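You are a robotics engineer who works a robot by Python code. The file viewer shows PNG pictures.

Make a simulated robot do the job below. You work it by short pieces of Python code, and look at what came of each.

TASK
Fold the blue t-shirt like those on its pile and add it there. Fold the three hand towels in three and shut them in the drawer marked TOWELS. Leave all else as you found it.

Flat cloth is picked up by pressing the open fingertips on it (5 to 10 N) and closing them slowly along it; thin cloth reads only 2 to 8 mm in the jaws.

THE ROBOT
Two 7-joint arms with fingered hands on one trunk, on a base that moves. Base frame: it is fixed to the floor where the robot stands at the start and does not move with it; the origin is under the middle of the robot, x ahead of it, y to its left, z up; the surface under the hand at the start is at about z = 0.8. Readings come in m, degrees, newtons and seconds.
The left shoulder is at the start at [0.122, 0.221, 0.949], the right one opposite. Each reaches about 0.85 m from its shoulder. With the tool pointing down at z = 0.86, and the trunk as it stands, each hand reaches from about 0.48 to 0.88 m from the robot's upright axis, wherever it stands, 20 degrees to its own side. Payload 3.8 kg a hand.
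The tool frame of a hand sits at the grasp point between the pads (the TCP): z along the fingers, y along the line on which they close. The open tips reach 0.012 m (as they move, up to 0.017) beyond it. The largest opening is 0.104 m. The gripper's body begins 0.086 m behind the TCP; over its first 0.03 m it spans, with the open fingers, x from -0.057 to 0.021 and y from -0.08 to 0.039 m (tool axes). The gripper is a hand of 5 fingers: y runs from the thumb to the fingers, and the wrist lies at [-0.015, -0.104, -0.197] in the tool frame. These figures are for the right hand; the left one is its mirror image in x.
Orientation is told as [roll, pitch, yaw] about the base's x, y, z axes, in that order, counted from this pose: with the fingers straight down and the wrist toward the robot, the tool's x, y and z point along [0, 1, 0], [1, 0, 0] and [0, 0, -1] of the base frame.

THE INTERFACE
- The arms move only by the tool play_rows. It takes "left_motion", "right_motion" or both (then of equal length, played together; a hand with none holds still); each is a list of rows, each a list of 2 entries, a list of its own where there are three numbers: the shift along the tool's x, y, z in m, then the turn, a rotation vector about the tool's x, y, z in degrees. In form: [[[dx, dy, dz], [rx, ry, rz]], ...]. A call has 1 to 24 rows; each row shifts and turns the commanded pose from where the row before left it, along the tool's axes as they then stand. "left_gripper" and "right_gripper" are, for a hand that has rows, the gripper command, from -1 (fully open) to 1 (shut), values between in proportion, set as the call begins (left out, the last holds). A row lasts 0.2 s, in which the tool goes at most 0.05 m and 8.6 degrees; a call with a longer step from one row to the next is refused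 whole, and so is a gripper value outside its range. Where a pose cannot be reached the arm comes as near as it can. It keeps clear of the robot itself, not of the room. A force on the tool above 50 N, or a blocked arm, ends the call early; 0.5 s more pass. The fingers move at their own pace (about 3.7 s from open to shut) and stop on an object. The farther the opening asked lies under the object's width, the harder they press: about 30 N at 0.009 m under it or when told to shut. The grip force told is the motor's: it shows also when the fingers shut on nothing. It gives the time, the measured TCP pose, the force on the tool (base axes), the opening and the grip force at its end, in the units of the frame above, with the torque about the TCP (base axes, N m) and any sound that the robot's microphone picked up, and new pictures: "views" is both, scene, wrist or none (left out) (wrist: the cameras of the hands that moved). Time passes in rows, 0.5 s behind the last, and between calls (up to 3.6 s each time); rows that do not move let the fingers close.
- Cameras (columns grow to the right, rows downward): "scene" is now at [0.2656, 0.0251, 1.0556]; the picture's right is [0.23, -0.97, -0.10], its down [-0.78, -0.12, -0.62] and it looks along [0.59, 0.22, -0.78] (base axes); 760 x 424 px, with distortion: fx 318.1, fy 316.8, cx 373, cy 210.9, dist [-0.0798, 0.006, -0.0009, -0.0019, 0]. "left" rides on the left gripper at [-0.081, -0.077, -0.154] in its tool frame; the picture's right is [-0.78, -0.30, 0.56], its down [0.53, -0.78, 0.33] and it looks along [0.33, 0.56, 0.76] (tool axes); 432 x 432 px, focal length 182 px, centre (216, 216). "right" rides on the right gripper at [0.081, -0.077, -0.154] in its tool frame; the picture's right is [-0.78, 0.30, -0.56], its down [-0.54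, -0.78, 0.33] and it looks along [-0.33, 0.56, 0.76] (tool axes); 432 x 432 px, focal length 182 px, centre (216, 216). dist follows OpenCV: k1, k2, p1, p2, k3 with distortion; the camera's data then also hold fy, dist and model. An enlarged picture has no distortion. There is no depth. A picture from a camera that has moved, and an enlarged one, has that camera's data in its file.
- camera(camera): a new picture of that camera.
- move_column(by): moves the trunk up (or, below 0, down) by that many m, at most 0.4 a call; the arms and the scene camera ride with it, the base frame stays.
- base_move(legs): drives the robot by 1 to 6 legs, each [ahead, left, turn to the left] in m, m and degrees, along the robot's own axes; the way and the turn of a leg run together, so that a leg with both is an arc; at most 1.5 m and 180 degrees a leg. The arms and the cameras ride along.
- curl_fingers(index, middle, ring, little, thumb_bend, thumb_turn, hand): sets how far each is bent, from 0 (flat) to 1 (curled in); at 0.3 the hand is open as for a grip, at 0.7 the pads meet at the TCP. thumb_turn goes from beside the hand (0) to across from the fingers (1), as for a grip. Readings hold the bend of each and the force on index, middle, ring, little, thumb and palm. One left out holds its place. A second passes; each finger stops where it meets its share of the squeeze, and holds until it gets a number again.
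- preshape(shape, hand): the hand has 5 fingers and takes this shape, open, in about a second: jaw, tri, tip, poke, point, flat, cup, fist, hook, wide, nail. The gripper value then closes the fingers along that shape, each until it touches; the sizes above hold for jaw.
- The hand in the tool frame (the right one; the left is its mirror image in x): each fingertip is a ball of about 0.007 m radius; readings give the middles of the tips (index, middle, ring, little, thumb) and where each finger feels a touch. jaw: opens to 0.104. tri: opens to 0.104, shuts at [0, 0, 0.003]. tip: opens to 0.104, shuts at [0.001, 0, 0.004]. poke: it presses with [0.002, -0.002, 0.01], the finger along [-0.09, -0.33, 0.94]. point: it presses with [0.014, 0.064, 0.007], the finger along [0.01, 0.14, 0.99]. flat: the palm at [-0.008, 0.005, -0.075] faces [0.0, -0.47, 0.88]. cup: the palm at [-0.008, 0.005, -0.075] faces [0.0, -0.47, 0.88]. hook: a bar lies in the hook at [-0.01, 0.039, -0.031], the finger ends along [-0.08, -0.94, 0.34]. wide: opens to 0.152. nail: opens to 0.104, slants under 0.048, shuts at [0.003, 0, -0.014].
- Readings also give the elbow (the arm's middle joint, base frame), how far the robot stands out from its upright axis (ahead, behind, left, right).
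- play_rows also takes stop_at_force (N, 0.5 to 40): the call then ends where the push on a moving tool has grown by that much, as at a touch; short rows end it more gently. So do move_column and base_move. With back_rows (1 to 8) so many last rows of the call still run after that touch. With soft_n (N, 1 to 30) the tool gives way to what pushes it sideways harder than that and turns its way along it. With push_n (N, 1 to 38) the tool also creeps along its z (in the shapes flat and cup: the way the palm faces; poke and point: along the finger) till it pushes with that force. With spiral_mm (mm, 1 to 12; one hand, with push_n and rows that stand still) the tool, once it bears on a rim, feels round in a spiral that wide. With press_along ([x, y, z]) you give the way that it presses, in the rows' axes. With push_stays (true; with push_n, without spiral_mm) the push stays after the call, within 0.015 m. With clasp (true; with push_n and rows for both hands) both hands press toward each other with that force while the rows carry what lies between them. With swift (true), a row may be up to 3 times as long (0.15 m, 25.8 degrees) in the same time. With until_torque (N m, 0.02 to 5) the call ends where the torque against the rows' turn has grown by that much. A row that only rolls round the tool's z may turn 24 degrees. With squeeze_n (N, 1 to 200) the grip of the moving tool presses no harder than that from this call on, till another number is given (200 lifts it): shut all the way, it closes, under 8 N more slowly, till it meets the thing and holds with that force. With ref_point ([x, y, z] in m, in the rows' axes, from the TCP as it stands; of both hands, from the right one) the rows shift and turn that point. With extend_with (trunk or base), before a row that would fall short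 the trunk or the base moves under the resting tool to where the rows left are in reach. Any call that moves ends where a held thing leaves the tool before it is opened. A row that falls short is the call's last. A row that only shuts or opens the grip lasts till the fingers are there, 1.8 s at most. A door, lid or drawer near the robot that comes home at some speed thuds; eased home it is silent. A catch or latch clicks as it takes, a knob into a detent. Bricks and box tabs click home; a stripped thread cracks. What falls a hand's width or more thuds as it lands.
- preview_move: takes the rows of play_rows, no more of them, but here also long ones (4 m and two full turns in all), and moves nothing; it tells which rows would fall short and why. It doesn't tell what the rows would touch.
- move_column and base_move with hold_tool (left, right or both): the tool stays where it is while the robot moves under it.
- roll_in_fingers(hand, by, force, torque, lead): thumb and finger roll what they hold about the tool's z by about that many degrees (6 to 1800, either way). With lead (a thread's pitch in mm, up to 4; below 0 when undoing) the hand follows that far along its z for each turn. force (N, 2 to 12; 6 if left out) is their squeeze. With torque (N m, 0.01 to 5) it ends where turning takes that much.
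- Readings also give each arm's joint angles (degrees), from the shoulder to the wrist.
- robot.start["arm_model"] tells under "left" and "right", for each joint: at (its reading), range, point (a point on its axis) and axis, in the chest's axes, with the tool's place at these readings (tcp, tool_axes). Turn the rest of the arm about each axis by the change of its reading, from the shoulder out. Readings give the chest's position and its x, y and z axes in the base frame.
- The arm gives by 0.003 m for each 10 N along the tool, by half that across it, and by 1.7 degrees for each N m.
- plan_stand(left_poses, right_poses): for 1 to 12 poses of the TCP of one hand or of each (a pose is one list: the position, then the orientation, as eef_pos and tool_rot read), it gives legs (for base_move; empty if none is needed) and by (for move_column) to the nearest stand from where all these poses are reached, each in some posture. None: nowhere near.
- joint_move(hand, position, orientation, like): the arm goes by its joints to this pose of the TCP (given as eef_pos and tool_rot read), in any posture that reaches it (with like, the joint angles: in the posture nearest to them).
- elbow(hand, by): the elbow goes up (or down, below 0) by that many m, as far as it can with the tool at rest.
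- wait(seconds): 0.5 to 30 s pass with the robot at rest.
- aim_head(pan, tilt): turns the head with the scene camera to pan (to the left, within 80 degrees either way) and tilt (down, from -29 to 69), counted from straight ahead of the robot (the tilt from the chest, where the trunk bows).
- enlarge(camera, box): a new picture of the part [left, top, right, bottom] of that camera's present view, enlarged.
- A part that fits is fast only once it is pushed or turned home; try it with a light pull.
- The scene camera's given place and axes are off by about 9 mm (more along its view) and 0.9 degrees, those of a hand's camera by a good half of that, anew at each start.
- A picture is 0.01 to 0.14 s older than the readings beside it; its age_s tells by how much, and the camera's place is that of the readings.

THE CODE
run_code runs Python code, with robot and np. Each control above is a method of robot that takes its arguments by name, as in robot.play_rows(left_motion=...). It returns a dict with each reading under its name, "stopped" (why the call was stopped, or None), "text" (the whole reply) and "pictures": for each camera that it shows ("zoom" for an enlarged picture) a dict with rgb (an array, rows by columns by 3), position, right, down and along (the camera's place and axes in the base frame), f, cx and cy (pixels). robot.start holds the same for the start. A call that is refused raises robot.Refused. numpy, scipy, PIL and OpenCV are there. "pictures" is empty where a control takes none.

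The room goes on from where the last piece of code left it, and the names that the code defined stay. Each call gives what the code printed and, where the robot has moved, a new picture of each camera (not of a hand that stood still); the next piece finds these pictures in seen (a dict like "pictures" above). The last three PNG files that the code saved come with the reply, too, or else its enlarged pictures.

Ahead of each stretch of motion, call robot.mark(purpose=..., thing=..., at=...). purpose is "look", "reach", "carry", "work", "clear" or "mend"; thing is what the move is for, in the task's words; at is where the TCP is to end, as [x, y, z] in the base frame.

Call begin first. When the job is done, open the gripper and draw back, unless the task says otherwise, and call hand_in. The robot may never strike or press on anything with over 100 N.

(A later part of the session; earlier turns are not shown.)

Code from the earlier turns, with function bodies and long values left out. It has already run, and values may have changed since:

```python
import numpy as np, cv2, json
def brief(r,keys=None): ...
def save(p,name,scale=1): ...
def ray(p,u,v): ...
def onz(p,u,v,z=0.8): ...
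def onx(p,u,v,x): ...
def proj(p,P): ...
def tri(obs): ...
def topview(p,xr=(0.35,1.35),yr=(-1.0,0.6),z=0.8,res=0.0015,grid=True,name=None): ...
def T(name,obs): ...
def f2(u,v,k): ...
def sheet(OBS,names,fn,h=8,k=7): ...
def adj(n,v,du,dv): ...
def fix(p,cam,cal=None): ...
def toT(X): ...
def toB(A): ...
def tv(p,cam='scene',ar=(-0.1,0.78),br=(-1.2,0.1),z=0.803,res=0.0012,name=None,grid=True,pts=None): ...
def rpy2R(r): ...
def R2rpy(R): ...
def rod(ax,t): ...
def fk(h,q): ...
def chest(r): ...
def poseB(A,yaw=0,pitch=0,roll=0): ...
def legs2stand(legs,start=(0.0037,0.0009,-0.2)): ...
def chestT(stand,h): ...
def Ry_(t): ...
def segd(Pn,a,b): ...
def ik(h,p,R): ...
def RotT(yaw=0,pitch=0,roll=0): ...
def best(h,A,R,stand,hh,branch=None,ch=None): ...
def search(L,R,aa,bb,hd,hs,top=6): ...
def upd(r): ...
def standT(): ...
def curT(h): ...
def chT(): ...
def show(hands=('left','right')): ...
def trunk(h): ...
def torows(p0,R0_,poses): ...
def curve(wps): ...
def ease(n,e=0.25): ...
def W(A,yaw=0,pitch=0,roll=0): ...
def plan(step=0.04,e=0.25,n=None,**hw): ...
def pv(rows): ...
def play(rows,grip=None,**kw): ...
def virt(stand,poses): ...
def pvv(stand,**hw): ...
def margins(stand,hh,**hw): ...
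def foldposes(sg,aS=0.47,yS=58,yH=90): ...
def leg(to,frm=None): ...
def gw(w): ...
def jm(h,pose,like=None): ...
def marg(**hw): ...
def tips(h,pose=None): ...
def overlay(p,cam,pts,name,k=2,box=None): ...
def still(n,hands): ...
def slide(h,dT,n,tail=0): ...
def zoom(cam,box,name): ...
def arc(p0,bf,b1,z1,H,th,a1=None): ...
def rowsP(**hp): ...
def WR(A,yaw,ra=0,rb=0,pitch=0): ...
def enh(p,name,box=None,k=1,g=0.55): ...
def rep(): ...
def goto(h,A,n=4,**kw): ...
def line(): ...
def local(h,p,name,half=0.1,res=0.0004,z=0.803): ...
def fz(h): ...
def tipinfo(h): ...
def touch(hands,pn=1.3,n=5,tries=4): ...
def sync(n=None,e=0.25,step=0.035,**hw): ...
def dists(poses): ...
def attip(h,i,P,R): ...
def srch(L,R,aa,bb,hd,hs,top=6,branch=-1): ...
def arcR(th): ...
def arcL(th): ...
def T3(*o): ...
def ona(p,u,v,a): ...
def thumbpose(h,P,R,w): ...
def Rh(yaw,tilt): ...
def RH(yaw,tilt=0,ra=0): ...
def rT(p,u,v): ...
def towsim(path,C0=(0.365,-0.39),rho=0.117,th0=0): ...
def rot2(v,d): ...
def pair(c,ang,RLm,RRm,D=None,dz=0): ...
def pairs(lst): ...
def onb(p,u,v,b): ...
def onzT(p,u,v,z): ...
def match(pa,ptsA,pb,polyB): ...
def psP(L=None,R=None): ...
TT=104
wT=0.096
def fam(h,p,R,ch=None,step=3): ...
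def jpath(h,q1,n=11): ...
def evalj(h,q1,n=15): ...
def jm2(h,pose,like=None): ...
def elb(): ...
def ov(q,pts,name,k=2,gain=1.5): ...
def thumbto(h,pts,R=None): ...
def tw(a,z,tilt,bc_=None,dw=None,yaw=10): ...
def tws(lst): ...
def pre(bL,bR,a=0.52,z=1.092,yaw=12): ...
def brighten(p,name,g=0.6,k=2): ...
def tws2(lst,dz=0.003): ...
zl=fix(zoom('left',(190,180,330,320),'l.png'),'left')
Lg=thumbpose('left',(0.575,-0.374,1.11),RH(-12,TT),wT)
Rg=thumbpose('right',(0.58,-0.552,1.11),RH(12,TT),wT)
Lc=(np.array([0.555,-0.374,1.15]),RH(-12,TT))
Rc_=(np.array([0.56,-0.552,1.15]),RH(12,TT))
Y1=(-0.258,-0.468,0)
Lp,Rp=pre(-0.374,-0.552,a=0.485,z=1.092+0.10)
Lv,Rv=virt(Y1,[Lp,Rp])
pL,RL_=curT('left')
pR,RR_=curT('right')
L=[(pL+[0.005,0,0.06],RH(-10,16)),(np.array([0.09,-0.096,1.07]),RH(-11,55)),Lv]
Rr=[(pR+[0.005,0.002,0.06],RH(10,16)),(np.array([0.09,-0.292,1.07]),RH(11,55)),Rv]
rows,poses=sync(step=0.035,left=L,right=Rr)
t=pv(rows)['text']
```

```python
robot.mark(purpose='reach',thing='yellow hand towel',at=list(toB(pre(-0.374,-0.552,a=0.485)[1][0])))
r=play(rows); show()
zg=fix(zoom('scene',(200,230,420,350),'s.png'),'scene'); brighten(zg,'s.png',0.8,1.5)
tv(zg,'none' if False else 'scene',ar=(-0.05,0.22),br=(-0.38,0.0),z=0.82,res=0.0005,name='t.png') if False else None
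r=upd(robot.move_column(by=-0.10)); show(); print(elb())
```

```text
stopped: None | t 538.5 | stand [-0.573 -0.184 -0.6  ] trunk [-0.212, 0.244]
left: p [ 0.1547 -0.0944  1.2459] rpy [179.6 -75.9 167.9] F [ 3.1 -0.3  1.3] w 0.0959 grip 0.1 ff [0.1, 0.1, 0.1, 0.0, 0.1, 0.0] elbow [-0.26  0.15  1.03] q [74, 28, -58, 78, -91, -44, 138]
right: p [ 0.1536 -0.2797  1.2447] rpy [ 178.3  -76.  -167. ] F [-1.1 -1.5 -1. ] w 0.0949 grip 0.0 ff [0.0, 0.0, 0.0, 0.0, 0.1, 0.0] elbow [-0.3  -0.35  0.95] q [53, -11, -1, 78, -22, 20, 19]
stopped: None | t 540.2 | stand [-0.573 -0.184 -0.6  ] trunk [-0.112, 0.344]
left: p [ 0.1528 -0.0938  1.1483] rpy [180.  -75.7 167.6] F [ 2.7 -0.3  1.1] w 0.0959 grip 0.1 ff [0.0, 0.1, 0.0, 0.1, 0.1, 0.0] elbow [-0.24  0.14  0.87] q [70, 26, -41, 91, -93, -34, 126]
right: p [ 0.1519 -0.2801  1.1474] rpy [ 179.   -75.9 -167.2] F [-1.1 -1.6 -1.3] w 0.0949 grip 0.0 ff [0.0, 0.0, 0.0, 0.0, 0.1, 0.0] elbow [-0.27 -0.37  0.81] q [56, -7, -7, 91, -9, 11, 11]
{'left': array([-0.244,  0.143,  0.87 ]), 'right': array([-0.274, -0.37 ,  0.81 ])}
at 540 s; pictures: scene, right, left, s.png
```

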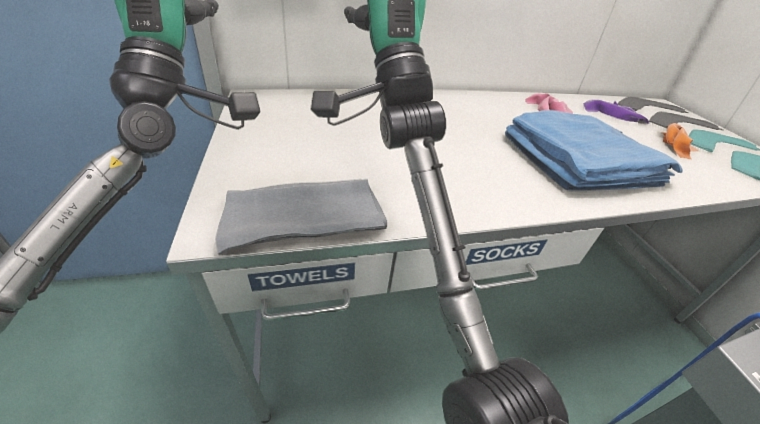

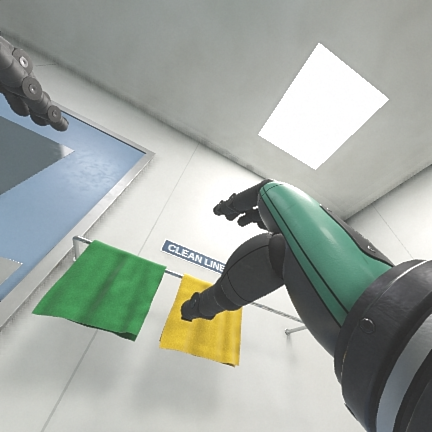

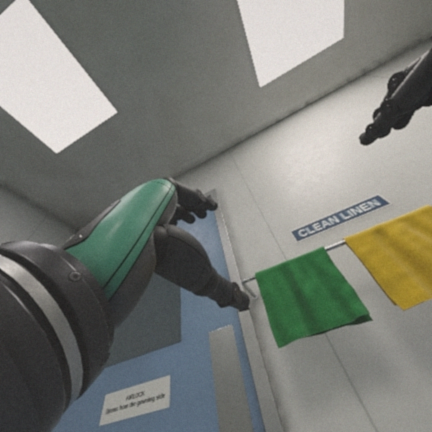

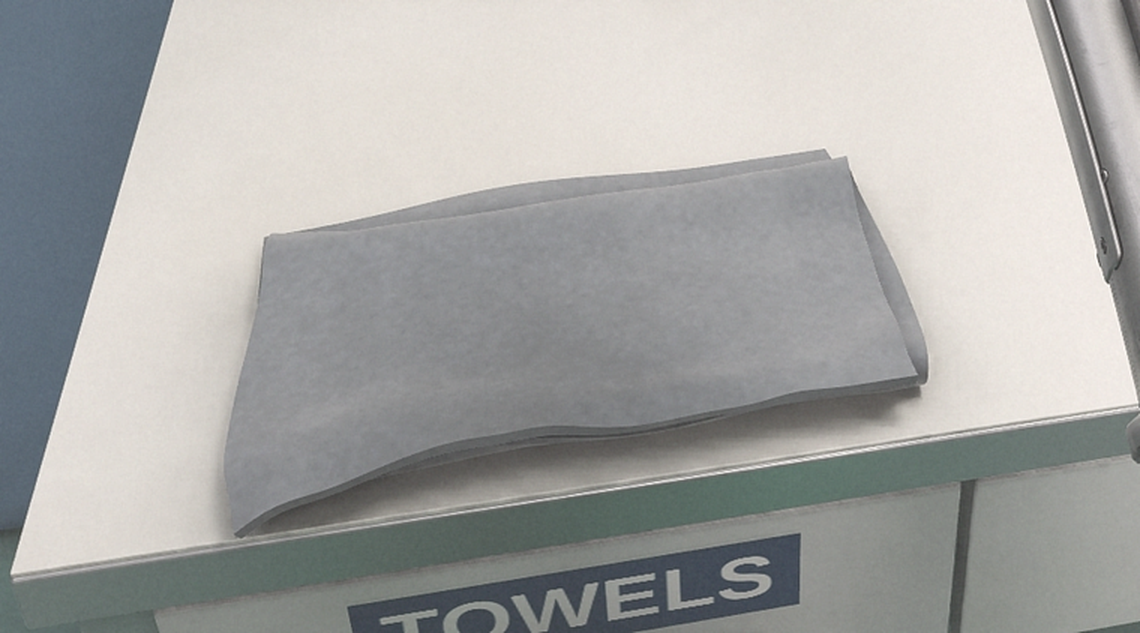

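```python
print('grey',[onzT(zg,u/1.5,v/1.5,z) for u,v,z in[(237,535,0.808),(430,430,0.822),(700,405,0.82),(917,377,0.822),(848,157,0.822),(560,202,0.822),(270,235,0.82),(825,150,0.804),(520,184,0.804),(265,238,0.804)]])
r=upd(robot.elbow(hand='right',by=0.19)); print(r['text'][:200]); r=upd(robot.elbow(hand='left',by=0.12)); show(); print(elb())
```

```text
grey [array([-0.006, -0.075,  0.808]), array([ 0.016, -0.14 ,  0.822]), array([ 0.012, -0.237,  0.82 ]), array([ 0.008, -0.319,  0.822]), array([ 0.139, -0.318,  0.822]), array([ 0.131, -0.191,  0.822]), array([ 0.134, -0.073,  0.82 ]), array([ 0.167, -0.313,  0.804]), array([ 0.167, -0.174,  0.804]), array([ 0.15 , -0.067,  0.804])]
time_s: 542.9
left_eef_pos: [0.5615, 0.1363, 1.1452]
left_tool_rot: [-180.0, -75.9, 177.8]
left_contact_force: [2.9, 0.4, 1.5]
left_ft_torque: [0.12, -0.12, -0.07]
left_gripper_width: 0.0959
left_grip
stopped: None | t 544.5 | stand [-0.573 -0.184 -0.6  ] trunk [-0.112, 0.344]
left: p [ 0.1547 -0.0929  1.1456] rpy [179.3 -75.7 168.2] F [ 2.8 -0.1  1.3] w 0.0959 grip 0.0 ff [0.1, 0.0, 0.1, 0.0, 0.0, 0.0] elbow [-0.23  0.2   0.99] q [101, 39, -85, 91, -68, -60, 133]
right: p [ 0.1537 -0.2805  1.1451] rpy [ 178.7  -76.1 -167.1] F [-1.  -1.5 -1.1] w 0.0949 grip 0.0 ff [0.0, 0.0, 0.0, 0.1, 0.0, 0.0] elbow [-0.24 -0.56  0.94] q [88, 36, -67, 91, 104, 51, -52]
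{'left': array([-0.231,  0.197,  0.992]), 'right': array([-0.238, -0.556,  0.942])}
at 544 s; pictures: scene
```

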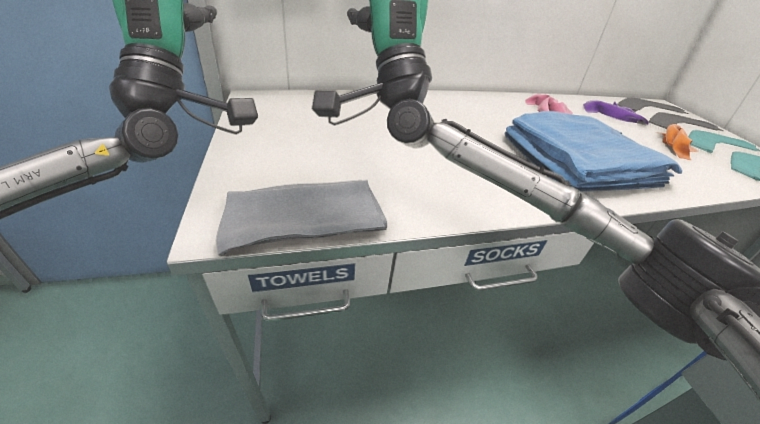

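```python
r=upd(robot.elbow(hand='right',by=0.065)); show(('right',)); print(elb()); print(leg(Y1))
```

```text
stopped: None | t 545.7 | stand [-0.573 -0.184 -0.6  ] trunk [-0.112, 0.344]
right: p [ 0.1529 -0.2808  1.1443] rpy [ 178.9  -76.1 -167.2] F [-1.1 -1.1 -0.7] w 0.0949 grip 0.0 ff [0.0, 0.0, 0.1, 0.0, 0.0, 0.1] elbow [-0.23 -0.57  1.01] q [106, 39, -91, 91, 116, 63, -46]
{'left': array([-0.23 ,  0.197,  0.991]), 'right': array([-0.233, -0.568,  1.008])}
[0.3163, -0.282, 0.6]
at 546 s; pictures: scene
```

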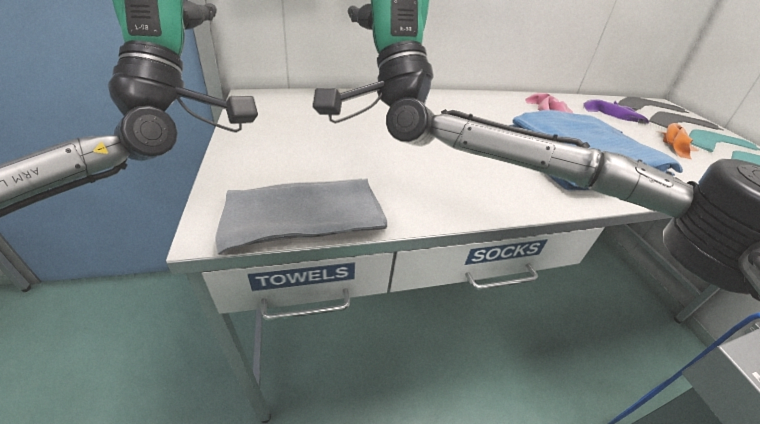

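```python
r=upd(robot.base_move(legs=[leg(Y1)])); show(); print(elb())
r=upd(robot.aim_head(pan=0,tilt=-12))
```

```text
stopped: None | t 549.6 | stand [-0.256 -0.463  0.   ] trunk [-0.112, 0.344]
left: p [ 0.4728 -0.3646  1.1448] rpy [-178.8  -75.8  167.2] F [ 3.  -0.   1.2] w 0.0959 grip 0.1 ff [0.0, 0.1, 0.0, 0.0, 0.0, 0.0] elbow [ 0.08 -0.08  0.99] q [101, 39, -84, 91, -68, -60, 133]
right: p [ 0.4742 -0.5515  1.1444] rpy [ 178.9  -76.1 -166.4] F [-0.9 -1.6 -0.7] w 0.0949 grip 0.0 ff [0.1, 0.0, 0.0, 0.0, 0.1, 0.0] elbow [ 0.09 -0.84  1.01] q [106, 39, -91, 91, 116, 63, -46]
{'left': array([ 0.084, -0.08 ,  0.99 ]), 'right': array([ 0.091, -0.843,  1.008])}
at 551 s; pictures: scene, right, left
```

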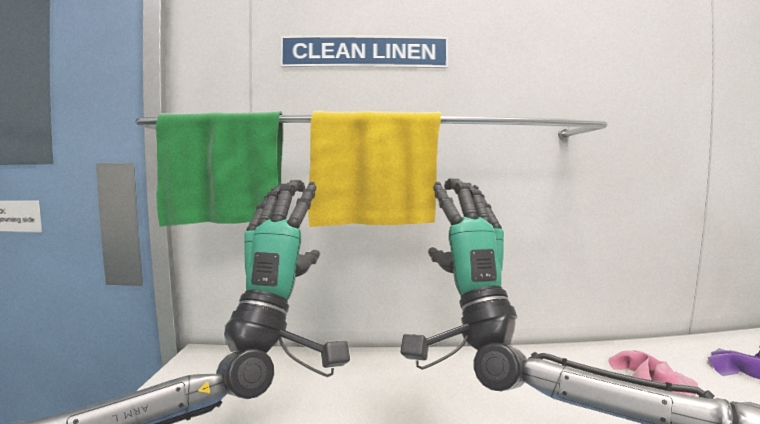

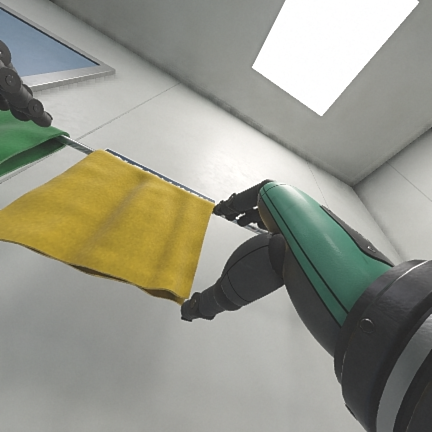

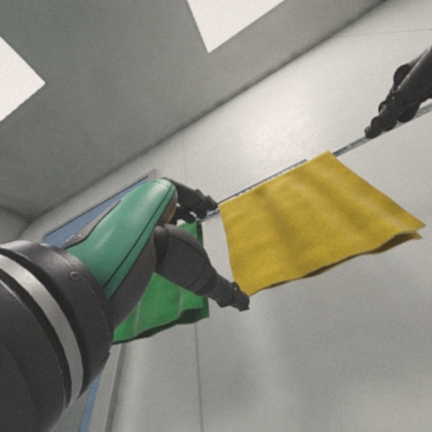

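```python
yl=fix(zoom('left',(225,170,432,330),'l.png'),'left'); yr=fix(zoom('right',(0,170,200,340),'r.png'),'right'); ys=fix(zoom('scene',(290,170,460,250),'s.png'),'scene')
brighten(yl,'l.png',0.7,2.5); brighten(yr,'r.png',0.7,2.5); brighten(ys,'s.png',0.9,1.5)
```

```text
at 551 s; pictures: l.png, r.png, s.png
```

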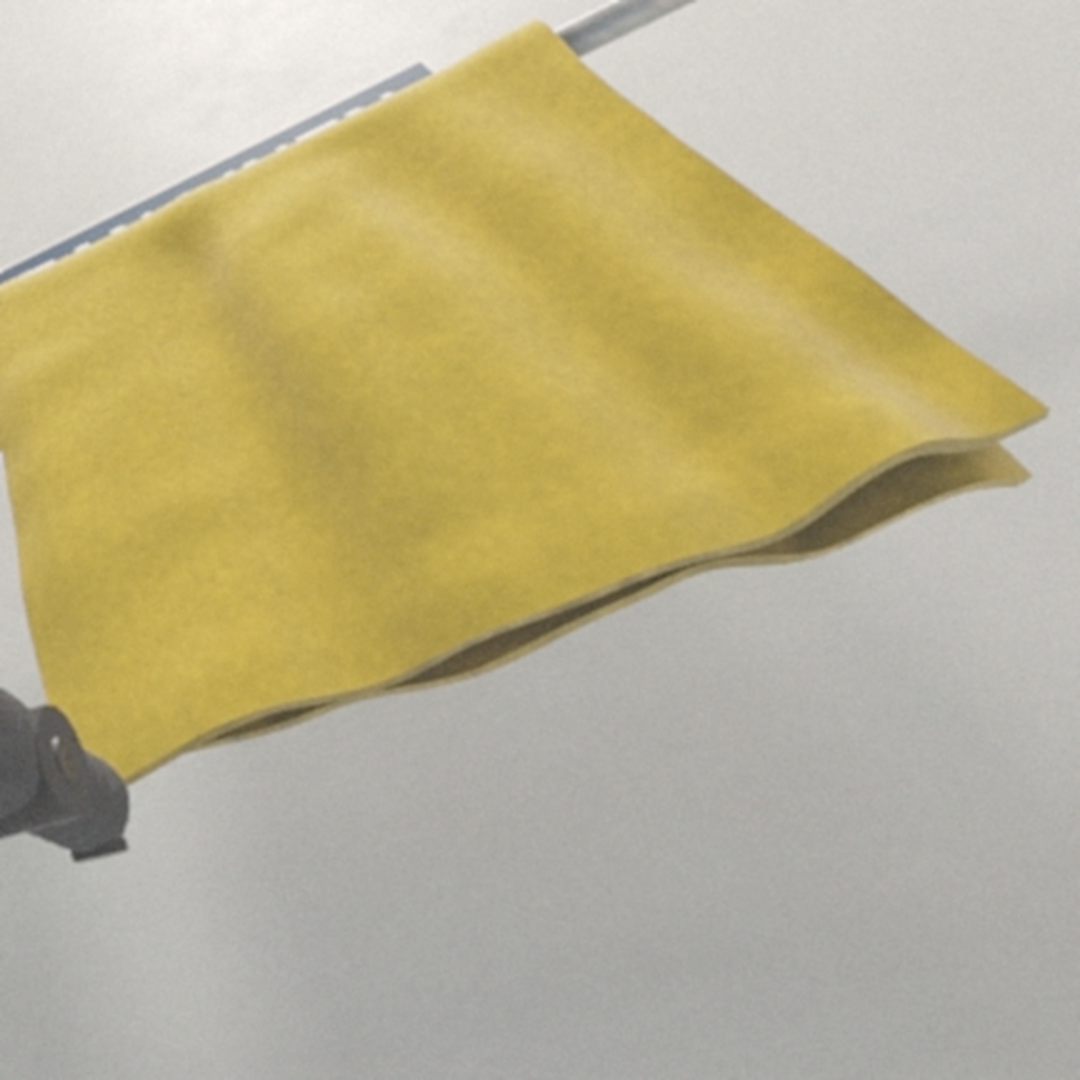

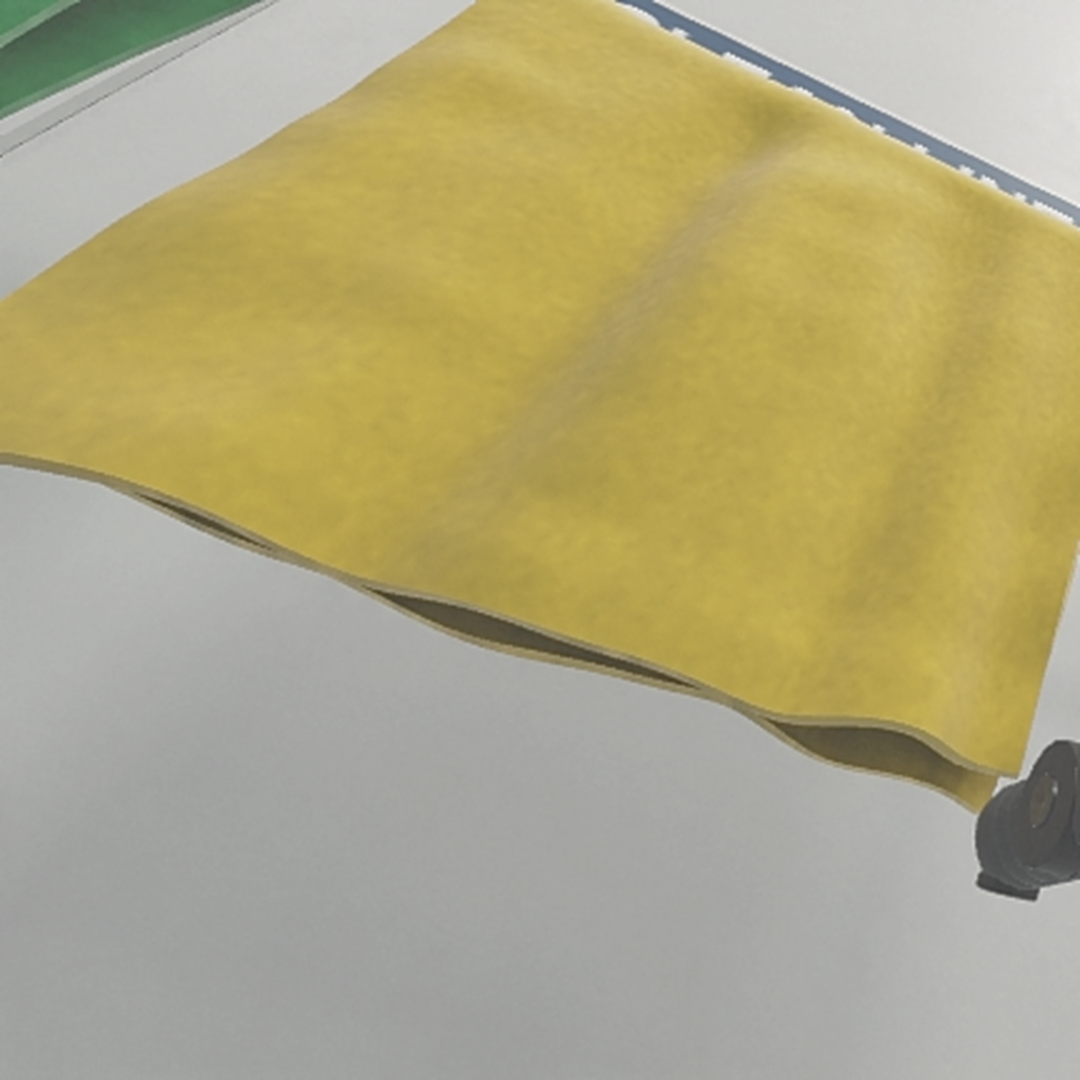

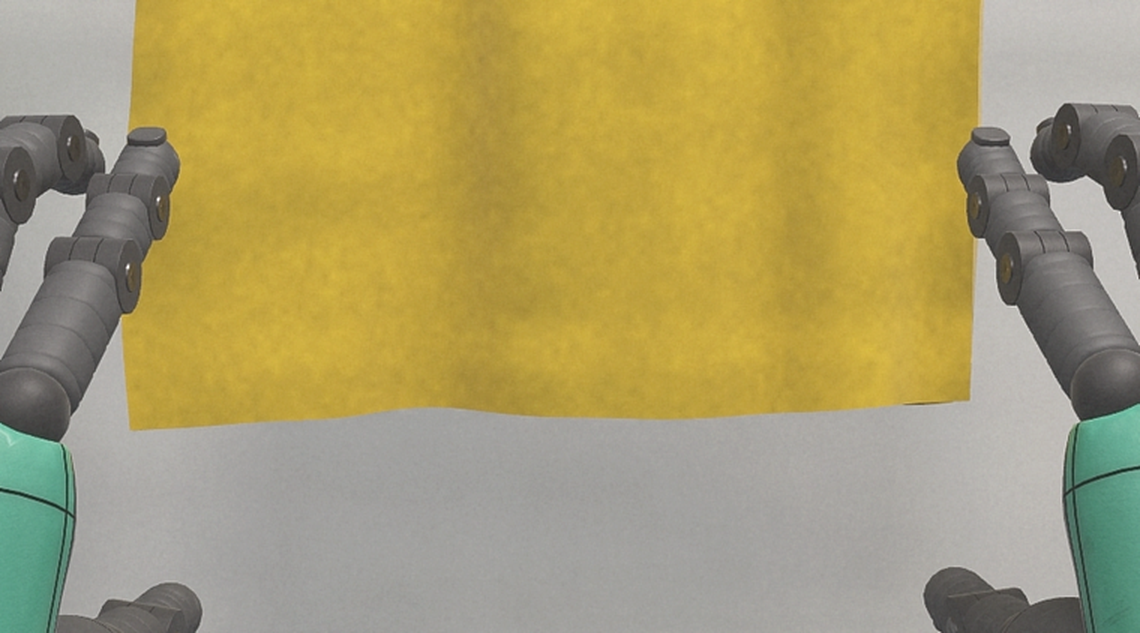

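```python
S=np.array([(130,431),(250,424),(350,417),(420,407),(470,410),(540,417),(670,420),(790,413),(900,404),(970,400)])/1.5
Fl=np.array([(130,782),(200,740),(290,703),(380,684),(480,640),(600,593),(700,555),(780,532),(850,486),(920,449),(990,441),(1047,411)])/2.5
Fr=np.array([(0,457),(100,478),(200,510),(340,574),(440,599),(560,636),(700,686),(780,718),(860,720),(920,733),(970,762),(1017,774)])/2.5
print('front L'); match(yl,Fl,ys,S); print('front R'); match(yr,Fr,ys,S)
print('corner F',T3((yl,1047/2.5,411/2.5),(yr,1017/2.5,774/2.5)),'corner B',T3((yl,1030/2.5,476/2.5),(yr,984/2.5,815/2.5)))
for z in(1.122,1.127):
    print('back L',z,[onzT(yl,u/2.5,v/2.5,z)[:2] for u,v in[(250,738),(470,677),(800,560),(880,524),(960,490),(1030,476)]])
    print('back R',z,[onzT(yr,u/2.5,v/2.5,z)[:2] for u,v in[(220,534),(500,650),(780,736),(840,764),(920,784),(975,810)]])
print(np.round(tips('right'),3))
```

```text
front L
[ 52.  312.8] [123. 285.] (array([ 0.5685, -0.3566,  1.1207]), [0.0001, 0.0001])
[ 80. 296.] [172. 282.] (array([ 0.5642, -0.3774,  1.1227]), [0.0002, 0.0002])
[116.  281.2] [228. 278.] (array([ 0.5655, -0.4004,  1.1243]), [0.0, 0.0])
[152.  273.6] [280. 271.] (array([ 0.5764, -0.4214,  1.1258]), [0.0001, 0.0001])
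[192. 256.] [339. 276.] (array([ 0.5702, -0.446 ,  1.1249]), [0.0001, 0.0001])
[240.  237.2] [403. 279.] (array([ 0.5668, -0.4728,  1.1242]), [0.0001, 0.0001])
[280. 222.] [453. 280.] (array([ 0.5655, -0.4937,  1.1241]), [0.0002, 0.0002])
[312.  212.8] [493. 277.] (array([ 0.5693, -0.5107,  1.1246]), [0.0003, 0.0003])
[340.  194.4] [533. 275.] (array([ 0.5648, -0.5262,  1.1265]), [0.0001, 0.0001])
[368.  179.6] [566. 272.] (array([ 0.5625, -0.54  ,  1.1279]), [0.0002, 0.0002])
[396.  176.4] [600. 269.] (array([ 0.5708, -0.5551,  1.128 ]), [0.0001, 0.0001])
[418.8 164.4] [627. 268.] (array([ 0.5689, -0.5661,  1.129 ]), [0.0001, 0.0001])
front R
[  0.  182.8] [110. 286.] (array([ 0.565 , -0.3518,  1.1209]), [0.0, 0.0])
[ 40.  191.2] [150. 284.] (array([ 0.5628, -0.3686,  1.1223]), [0.0001, 0.0001])
[ 80. 204.] [192. 281.] (array([ 0.5645, -0.3855,  1.1232]), [0.0001, 0.0001])
[136.  229.6] [253. 275.] (array([ 0.5759, -0.4099,  1.1241]), [0.0, 0.0])
[176.  239.6] [299. 272.] (array([ 0.5753, -0.4295,  1.1255]), [0.0, 0.0])
[224.  254.4] [364. 278.] (array([ 0.5696, -0.4563,  1.124 ]), [0.0002, 0.0002])
[280.  274.4] [439. 280.] (array([ 0.5699, -0.4878,  1.1234]), [0.0002, 0.0002])
[312.  287.2] [483. 278.] (array([ 0.5742, -0.5067,  1.1238]), [0.0, 0.0])
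[344. 288.] [527. 275.] (array([ 0.5662, -0.5238,  1.126 ]), [0.0001, 0.0001])
[368.  293.2] [560. 273.] (array([ 0.5656, -0.5378,  1.1273]), [0.0001, 0.0001])
[388.  304.8] [594. 270.] (array([ 0.573 , -0.5529,  1.1275]), [0.0, 0.0])
[406.8 309.6] [623. 268.] (array([ 0.573 , -0.5652,  1.1284]), [0.0, 0.0])
corner F (array([ 0.5637, -0.5628,  1.1257]), [0.0009, 0.0009]) corner B (array([ 0.5835, -0.5621,  1.122 ]), [0.0014, 0.0014])
back L 1.122 [array([ 0.571, -0.388]), array([ 0.581, -0.441]), array([ 0.581, -0.515]), array([ 0.577, -0.53 ]), array([ 0.574, -0.545]), array([ 0.58, -0.56])]
back R 1.122 [array([ 0.57 , -0.389]), array([ 0.583, -0.444]), array([ 0.58 , -0.509]), array([ 0.585, -0.525]), array([ 0.581, -0.544]), array([ 0.586, -0.56 ])]
back L 1.127 [array([ 0.583, -0.387]), array([ 0.594, -0.442]), array([ 0.594, -0.52 ]), array([ 0.59 , -0.536]), array([ 0.587, -0.552]), array([ 0.592, -0.567])]
back R 1.127 [array([ 0.584, -0.382]), array([ 0.597, -0.441]), array([ 0.594, -0.509]), array([ 0.6  , -0.526]), array([ 0.596, -0.546]), array([ 0.601, -0.563])]
[[ 0.465 -0.547  1.197]
 [ 0.467 -0.564  1.199]
 [ 0.468 -0.581  1.199]
 [ 0.453 -0.6    1.193]
 [ 0.489 -0.547  1.09 ]]
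at 551 s; pictures: none, as the robot has not moved
```

```python
RR104=RH(12,TT); RL104=RH(-12,TT)
Rr=thumbto('right',[(0.545,-0.543,1.099),(0.576,-0.543,1.109)],RR104)
L=thumbto('left',[(0.502,-0.365,1.091),(0.512,-0.364,1.092)],RL104)
rows,poses=sync(step=0.015,left=L,right=Rr); print(len(rows['left']))
t=pv(rows)['text']; print(t[:100])
if t.startswith('every row'):
    robot.mark(purpose='reach',thing='yellow hand towel',at=list(toB(Rr[-1][0])))
    r=play(rows); show(); print(np.round(tips('right')[[0,1,4]],3))
    yl2=fix(zoom('left',(330,170,432,290),'l.png'),'left'); yr2=fix(zoom('right',(120,220,260,360),'r.png'),'right')
    brighten(yl2,'l.png',0.7); brighten(yr2,'r.png',0.7)
```

```text
6
every row is in reach
left fingertips at the last pose, as now bent (base frame): [[0.934, -0.072, 1
stopped: None | t 552.6 | stand [-0.256 -0.463  0.   ] trunk [-0.112, 0.344]
left: p [ 0.4955 -0.3608  1.1466] rpy [179.3 -75.9 169. ] F [ 3.  -0.1  1.3] w 0.0959 grip 0.2 ff [0.0, 0.0, 0.0, 0.0, 0.0, 0.0] elbow [ 0.09 -0.09  0.99] q [101, 36, -84, 84, -70, -58, 137]
right: p [ 0.5613 -0.5467  1.1637] rpy [ 179.5  -76.2 -167.5] F [-1.1 -1.6 -1. ] w 0.0949 grip 0.0 ff [0.0, 0.0, 0.0, 0.0, 0.0, 0.0] elbow [ 0.12 -0.77  1.02] q [108, 24, -91, 61, 110, 56, -32]
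[[ 0.552 -0.543  1.216]
 [ 0.555 -0.559  1.218]
 [ 0.576 -0.543  1.109]]
at 553 s; pictures: scene, right, left, l.png, r.png
```

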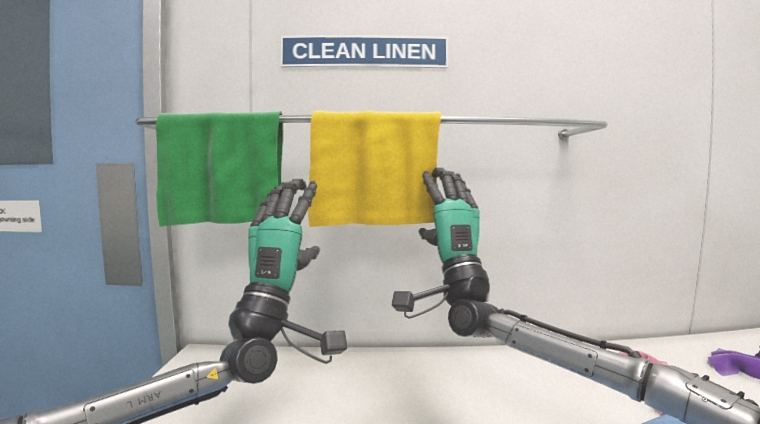

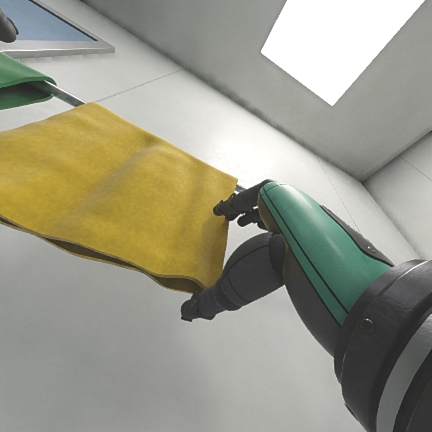

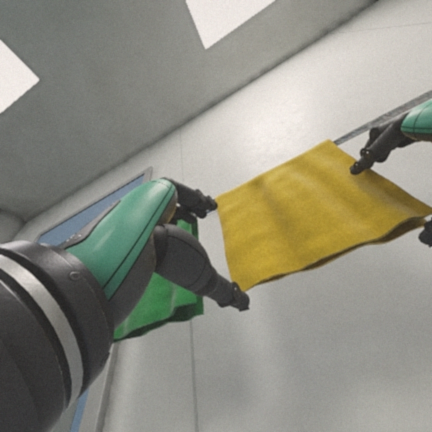

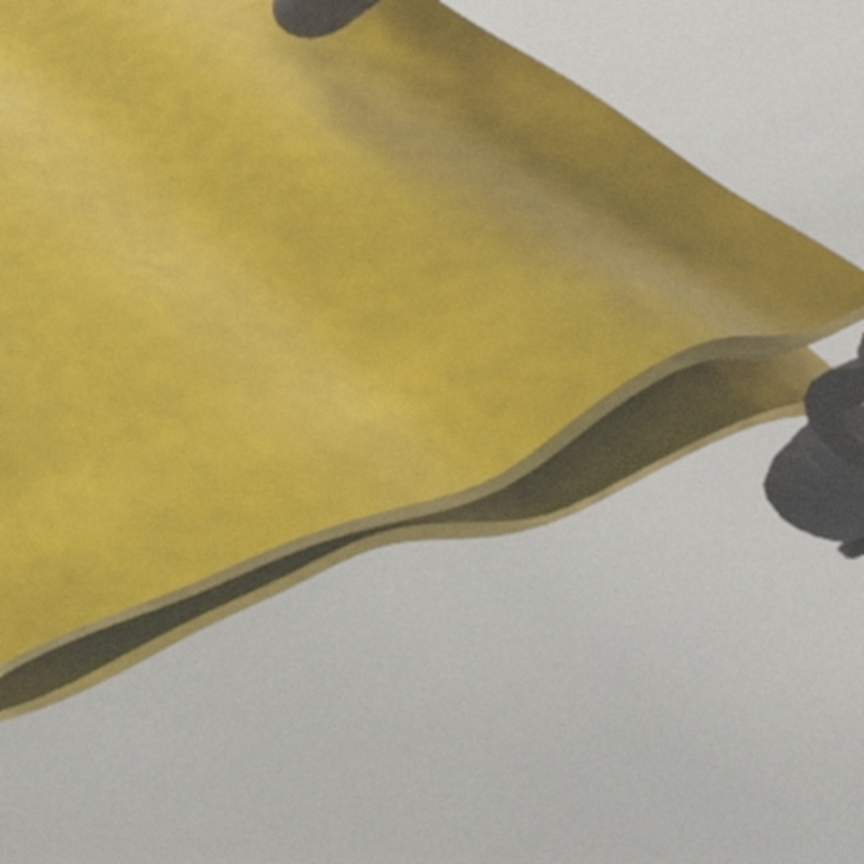

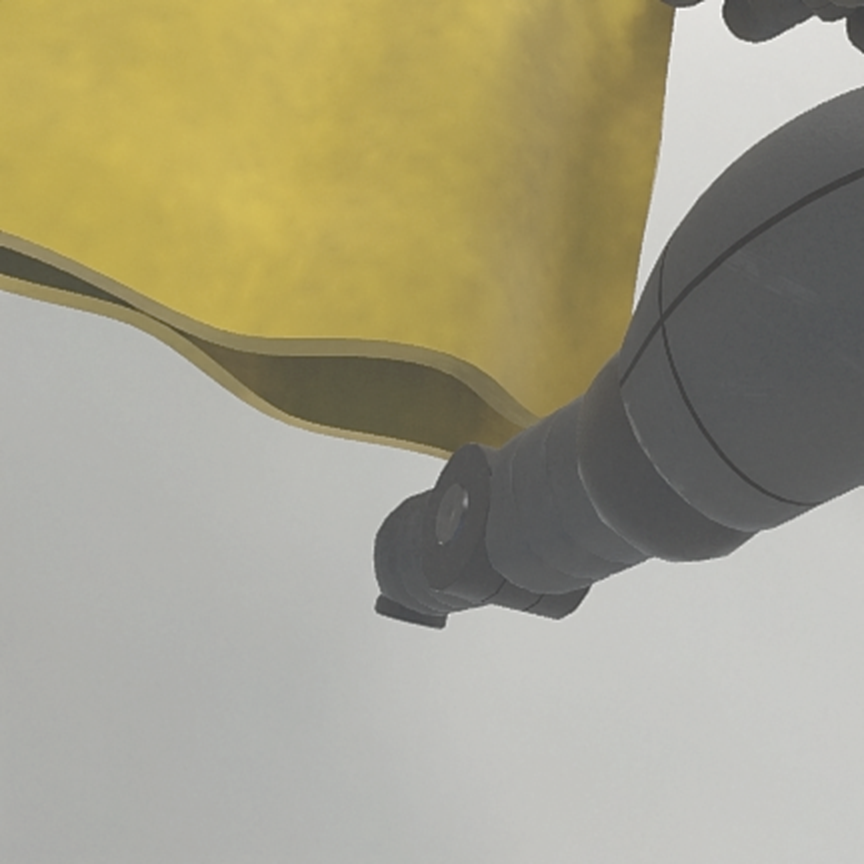

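```python
Br=np.array([(700,694),(740,711),(780,736),(810,754),(840,764),(880,773),(920,784),(950,797),(975,810)])/2.5
Fr2=np.array([(700,686),(740,706),(780,718),(820,720),(860,720),(890,724),(920,733),(945,748),(970,762),(995,771),(1017,774)])/2.5
print('front'); match(yr2,np.array([(250,345),(350,347),(430,353),(480,377),(525,415)])/2,yr,Fr2)
print('back'); match(yr2,np.array([(240,387),(300,419),(370,435),(440,451)])/2,yr,Br)
print('left cam front'); match(yl2,np.array([(600,405),(660,368),(720,346),(790,343),(860,313)])/2,yr2,np.array([(200,330),(250,345),(350,347),(430,353),(480,377),(525,415),(560,430)])/2)
print('thumb',T3((yl2,812/2,485/2),(yr2,432/2,550/2)))
```

```text
front
[125.  172.5] [318. 288.] (array([ 0.5775, -0.5102,  1.1259]), [0.0001, 0.0001])
[175.  173.5] [343. 288.] (array([ 0.5721, -0.5234,  1.1281]), [0.0, 0.0])
[215.  176.5] [360. 291.] (array([ 0.5564, -0.5315,  1.1236]), [0.0, 0.0])
[240.  188.5] [373. 296.] (array([ 0.5594, -0.54  ,  1.1243]), [0.0, 0.0])
[262.5 207.5] [386. 304.] (array([ 0.5702, -0.5512,  1.1266]), [0.0, 0.0])
back
[120.  193.5] [316. 297.] (array([ 0.5888, -0.512 ,  1.1244]), [0.0001, 0.0001])
[150.  209.5] [332. 304.] (array([ 0.5955, -0.5231,  1.1255]), [0.0001, 0.0001])
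[185.  217.5] [349. 309.] (array([ 0.588 , -0.5331,  1.1237]), [0.0001, 0.0001])
[220.  225.5] [366. 313.] (array([ 0.581 , -0.5428,  1.1219]), [0.0, 0.0])
left cam front
[300.  202.5] [200. 175.] (array([ 0.5722, -0.5307,  1.1302]), [0.0, 0.0])
[330. 184.] [213. 176.] (array([ 0.5574, -0.5313,  1.1245]), [0.0004, 0.0004])
[360. 173.] [215. 176.] (array([ 0.5405, -0.5278,  1.116 ]), [0.0004, 0.0004])
[395.  171.5] [192. 175.] (array([ 0.5174, -0.5177,  1.1026]), [0.0, 0.0])
[430.  156.5] [202. 176.] (array([ 0.5074, -0.5175,  1.0982]), [0.0, 0.0])
thumb (array([ 0.5795, -0.5445,  1.1101]), [0.0021, 0.0021])
at 553 s; pictures: none, as the robot has not moved
```

```python
Rr=thumbto('right',[(0.575,-0.544,1.122),(0.572,-0.545,1.135),(0.558,-0.546,1.145),(0.540,-0.547,1.151)],RR104)
rows,poses=sync(n=11,right=Rr)
robot.mark(purpose='reach',thing='yellow hand towel',at=list(toB(Rr[-1][0])))
r=play(rows); show(('right',)); print(np.round(tips('right')[[0,1,4]],3))
yl2=fix(zoom('left',(310,140,432,280),'l.png'),'left'); yr2=fix(zoom('right',(120,220,260,360),'r.png'),'right')
brighten(yl2,'l.png',0.7); brighten(yr2,'r.png',0.7)
```

```text
stopped: None | t 555.1 | stand [-0.256 -0.463  0.   ] trunk [-0.112, 0.344]
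right: p [ 0.5239 -0.5502  1.2046] rpy [ 179.8  -75.7 -167.9] F [-0.7 -1.5 -1. ] w 0.0949 grip 0.0 ff [0.0, 0.0, 0.1, 0.0, 0.0, 0.1] elbow [ 0.11 -0.81  1.03] q [111, 30, -89, 74, 116, 55, -41]
[[ 0.514 -0.546  1.257]
 [ 0.517 -0.563  1.259]
 [ 0.539 -0.547  1.15 ]]
at 555 s; pictures: scene, right, l.png, r.png
```

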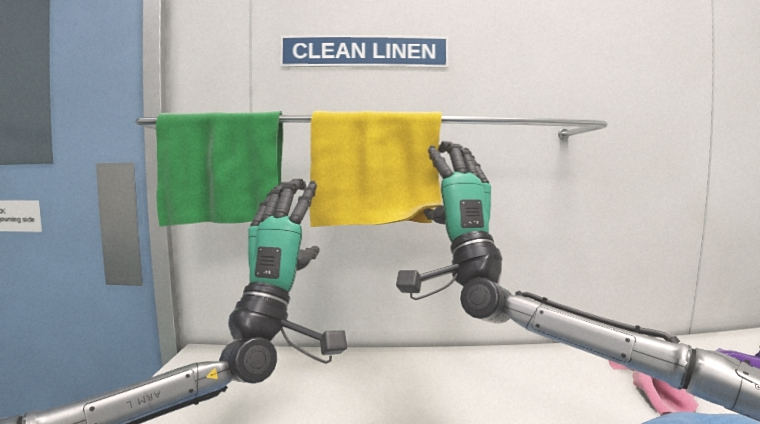

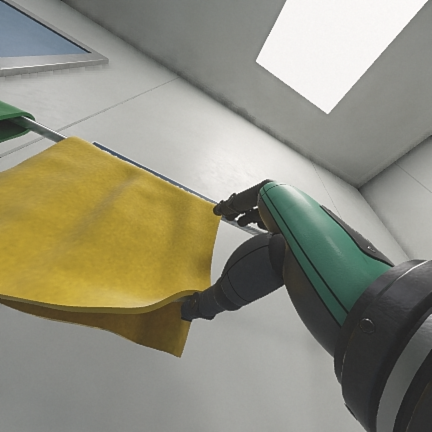

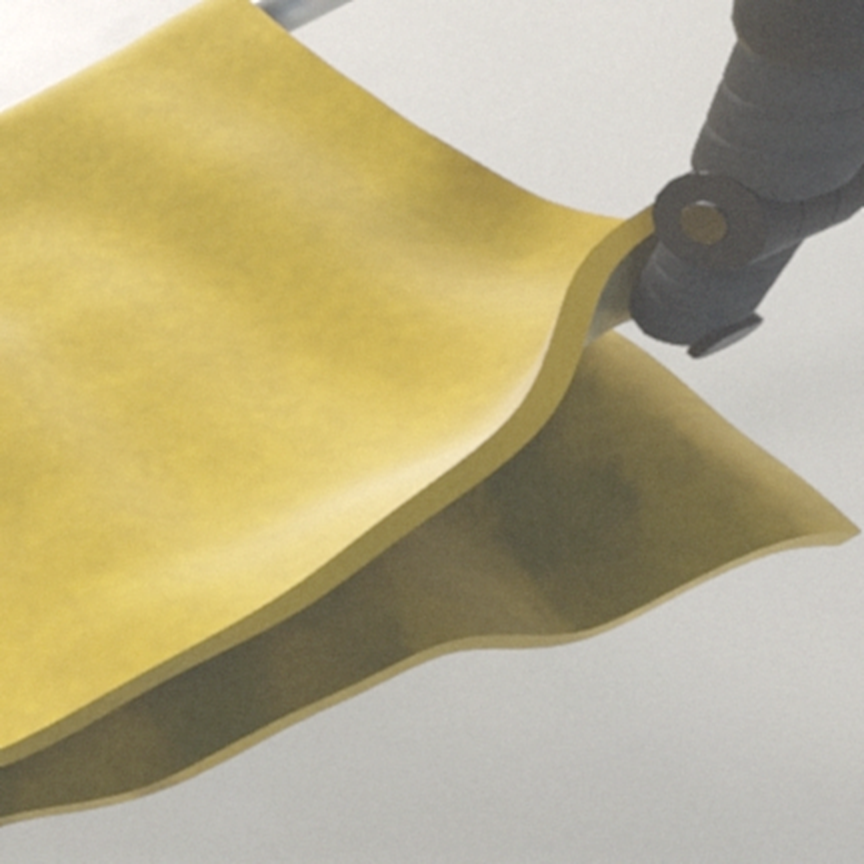

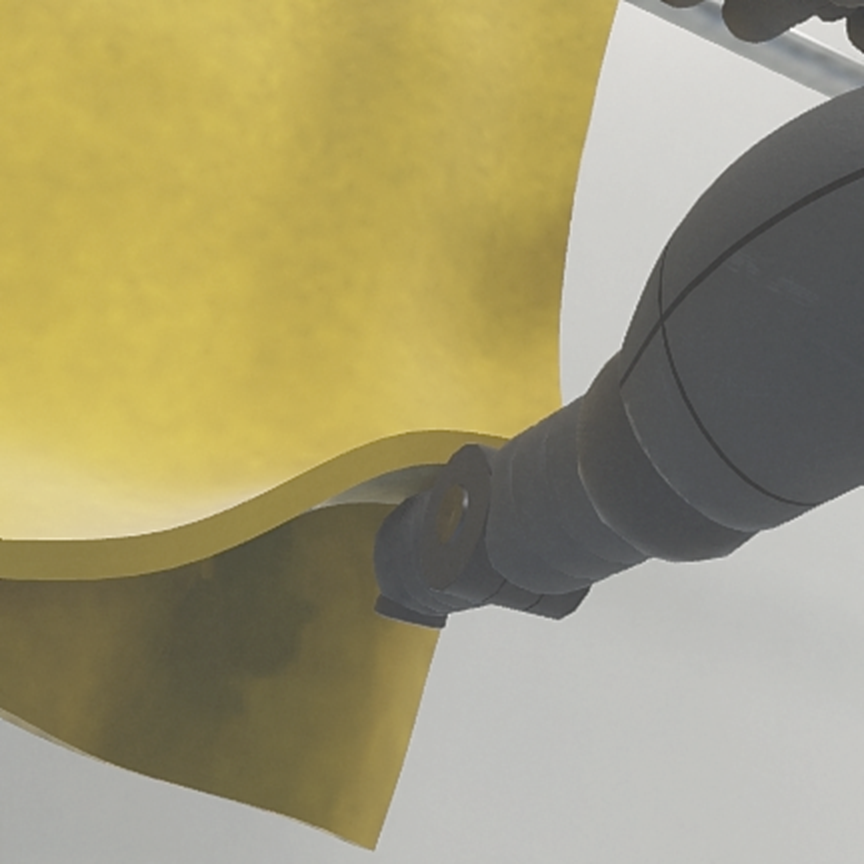

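```python
d=np.array([0.540,-0.5475,1.177])-curT('right')[0]
rows={'right':slide('right',d,16,3)}
robot.mark(purpose='reach',thing='yellow hand towel',at=list(toB(curT('right')[0]+d)))
r=play(rows,grip={'right':1},squeeze_n=18); show(('right',))
yl2=fix(zoom('left',(220,130,432,330),'l.png'),'left'); yr2=fix(zoom('right',(120,200,260,340),'r.png'),'right')
brighten(yl2,'l.png',0.7,2.5); brighten(yr2,'r.png',0.7)
```

```text
stopped: None | t 559.3 | stand [-0.256 -0.463  0.   ] trunk [-0.112, 0.344]
right: p [ 0.5405 -0.547   1.1771] rpy [ 179.8  -75.7 -167.8] F [-1.  -1.6 -0.7] w 0.0 grip 18.3 ff [0.0, 0.1, 0.0, 0.0, 0.0, 0.0] elbow [ 0.12 -0.79  1.02] q [108, 27, -89, 69, 112, 56, -37]
at 560 s; pictures: scene, right, l.png, r.png
```

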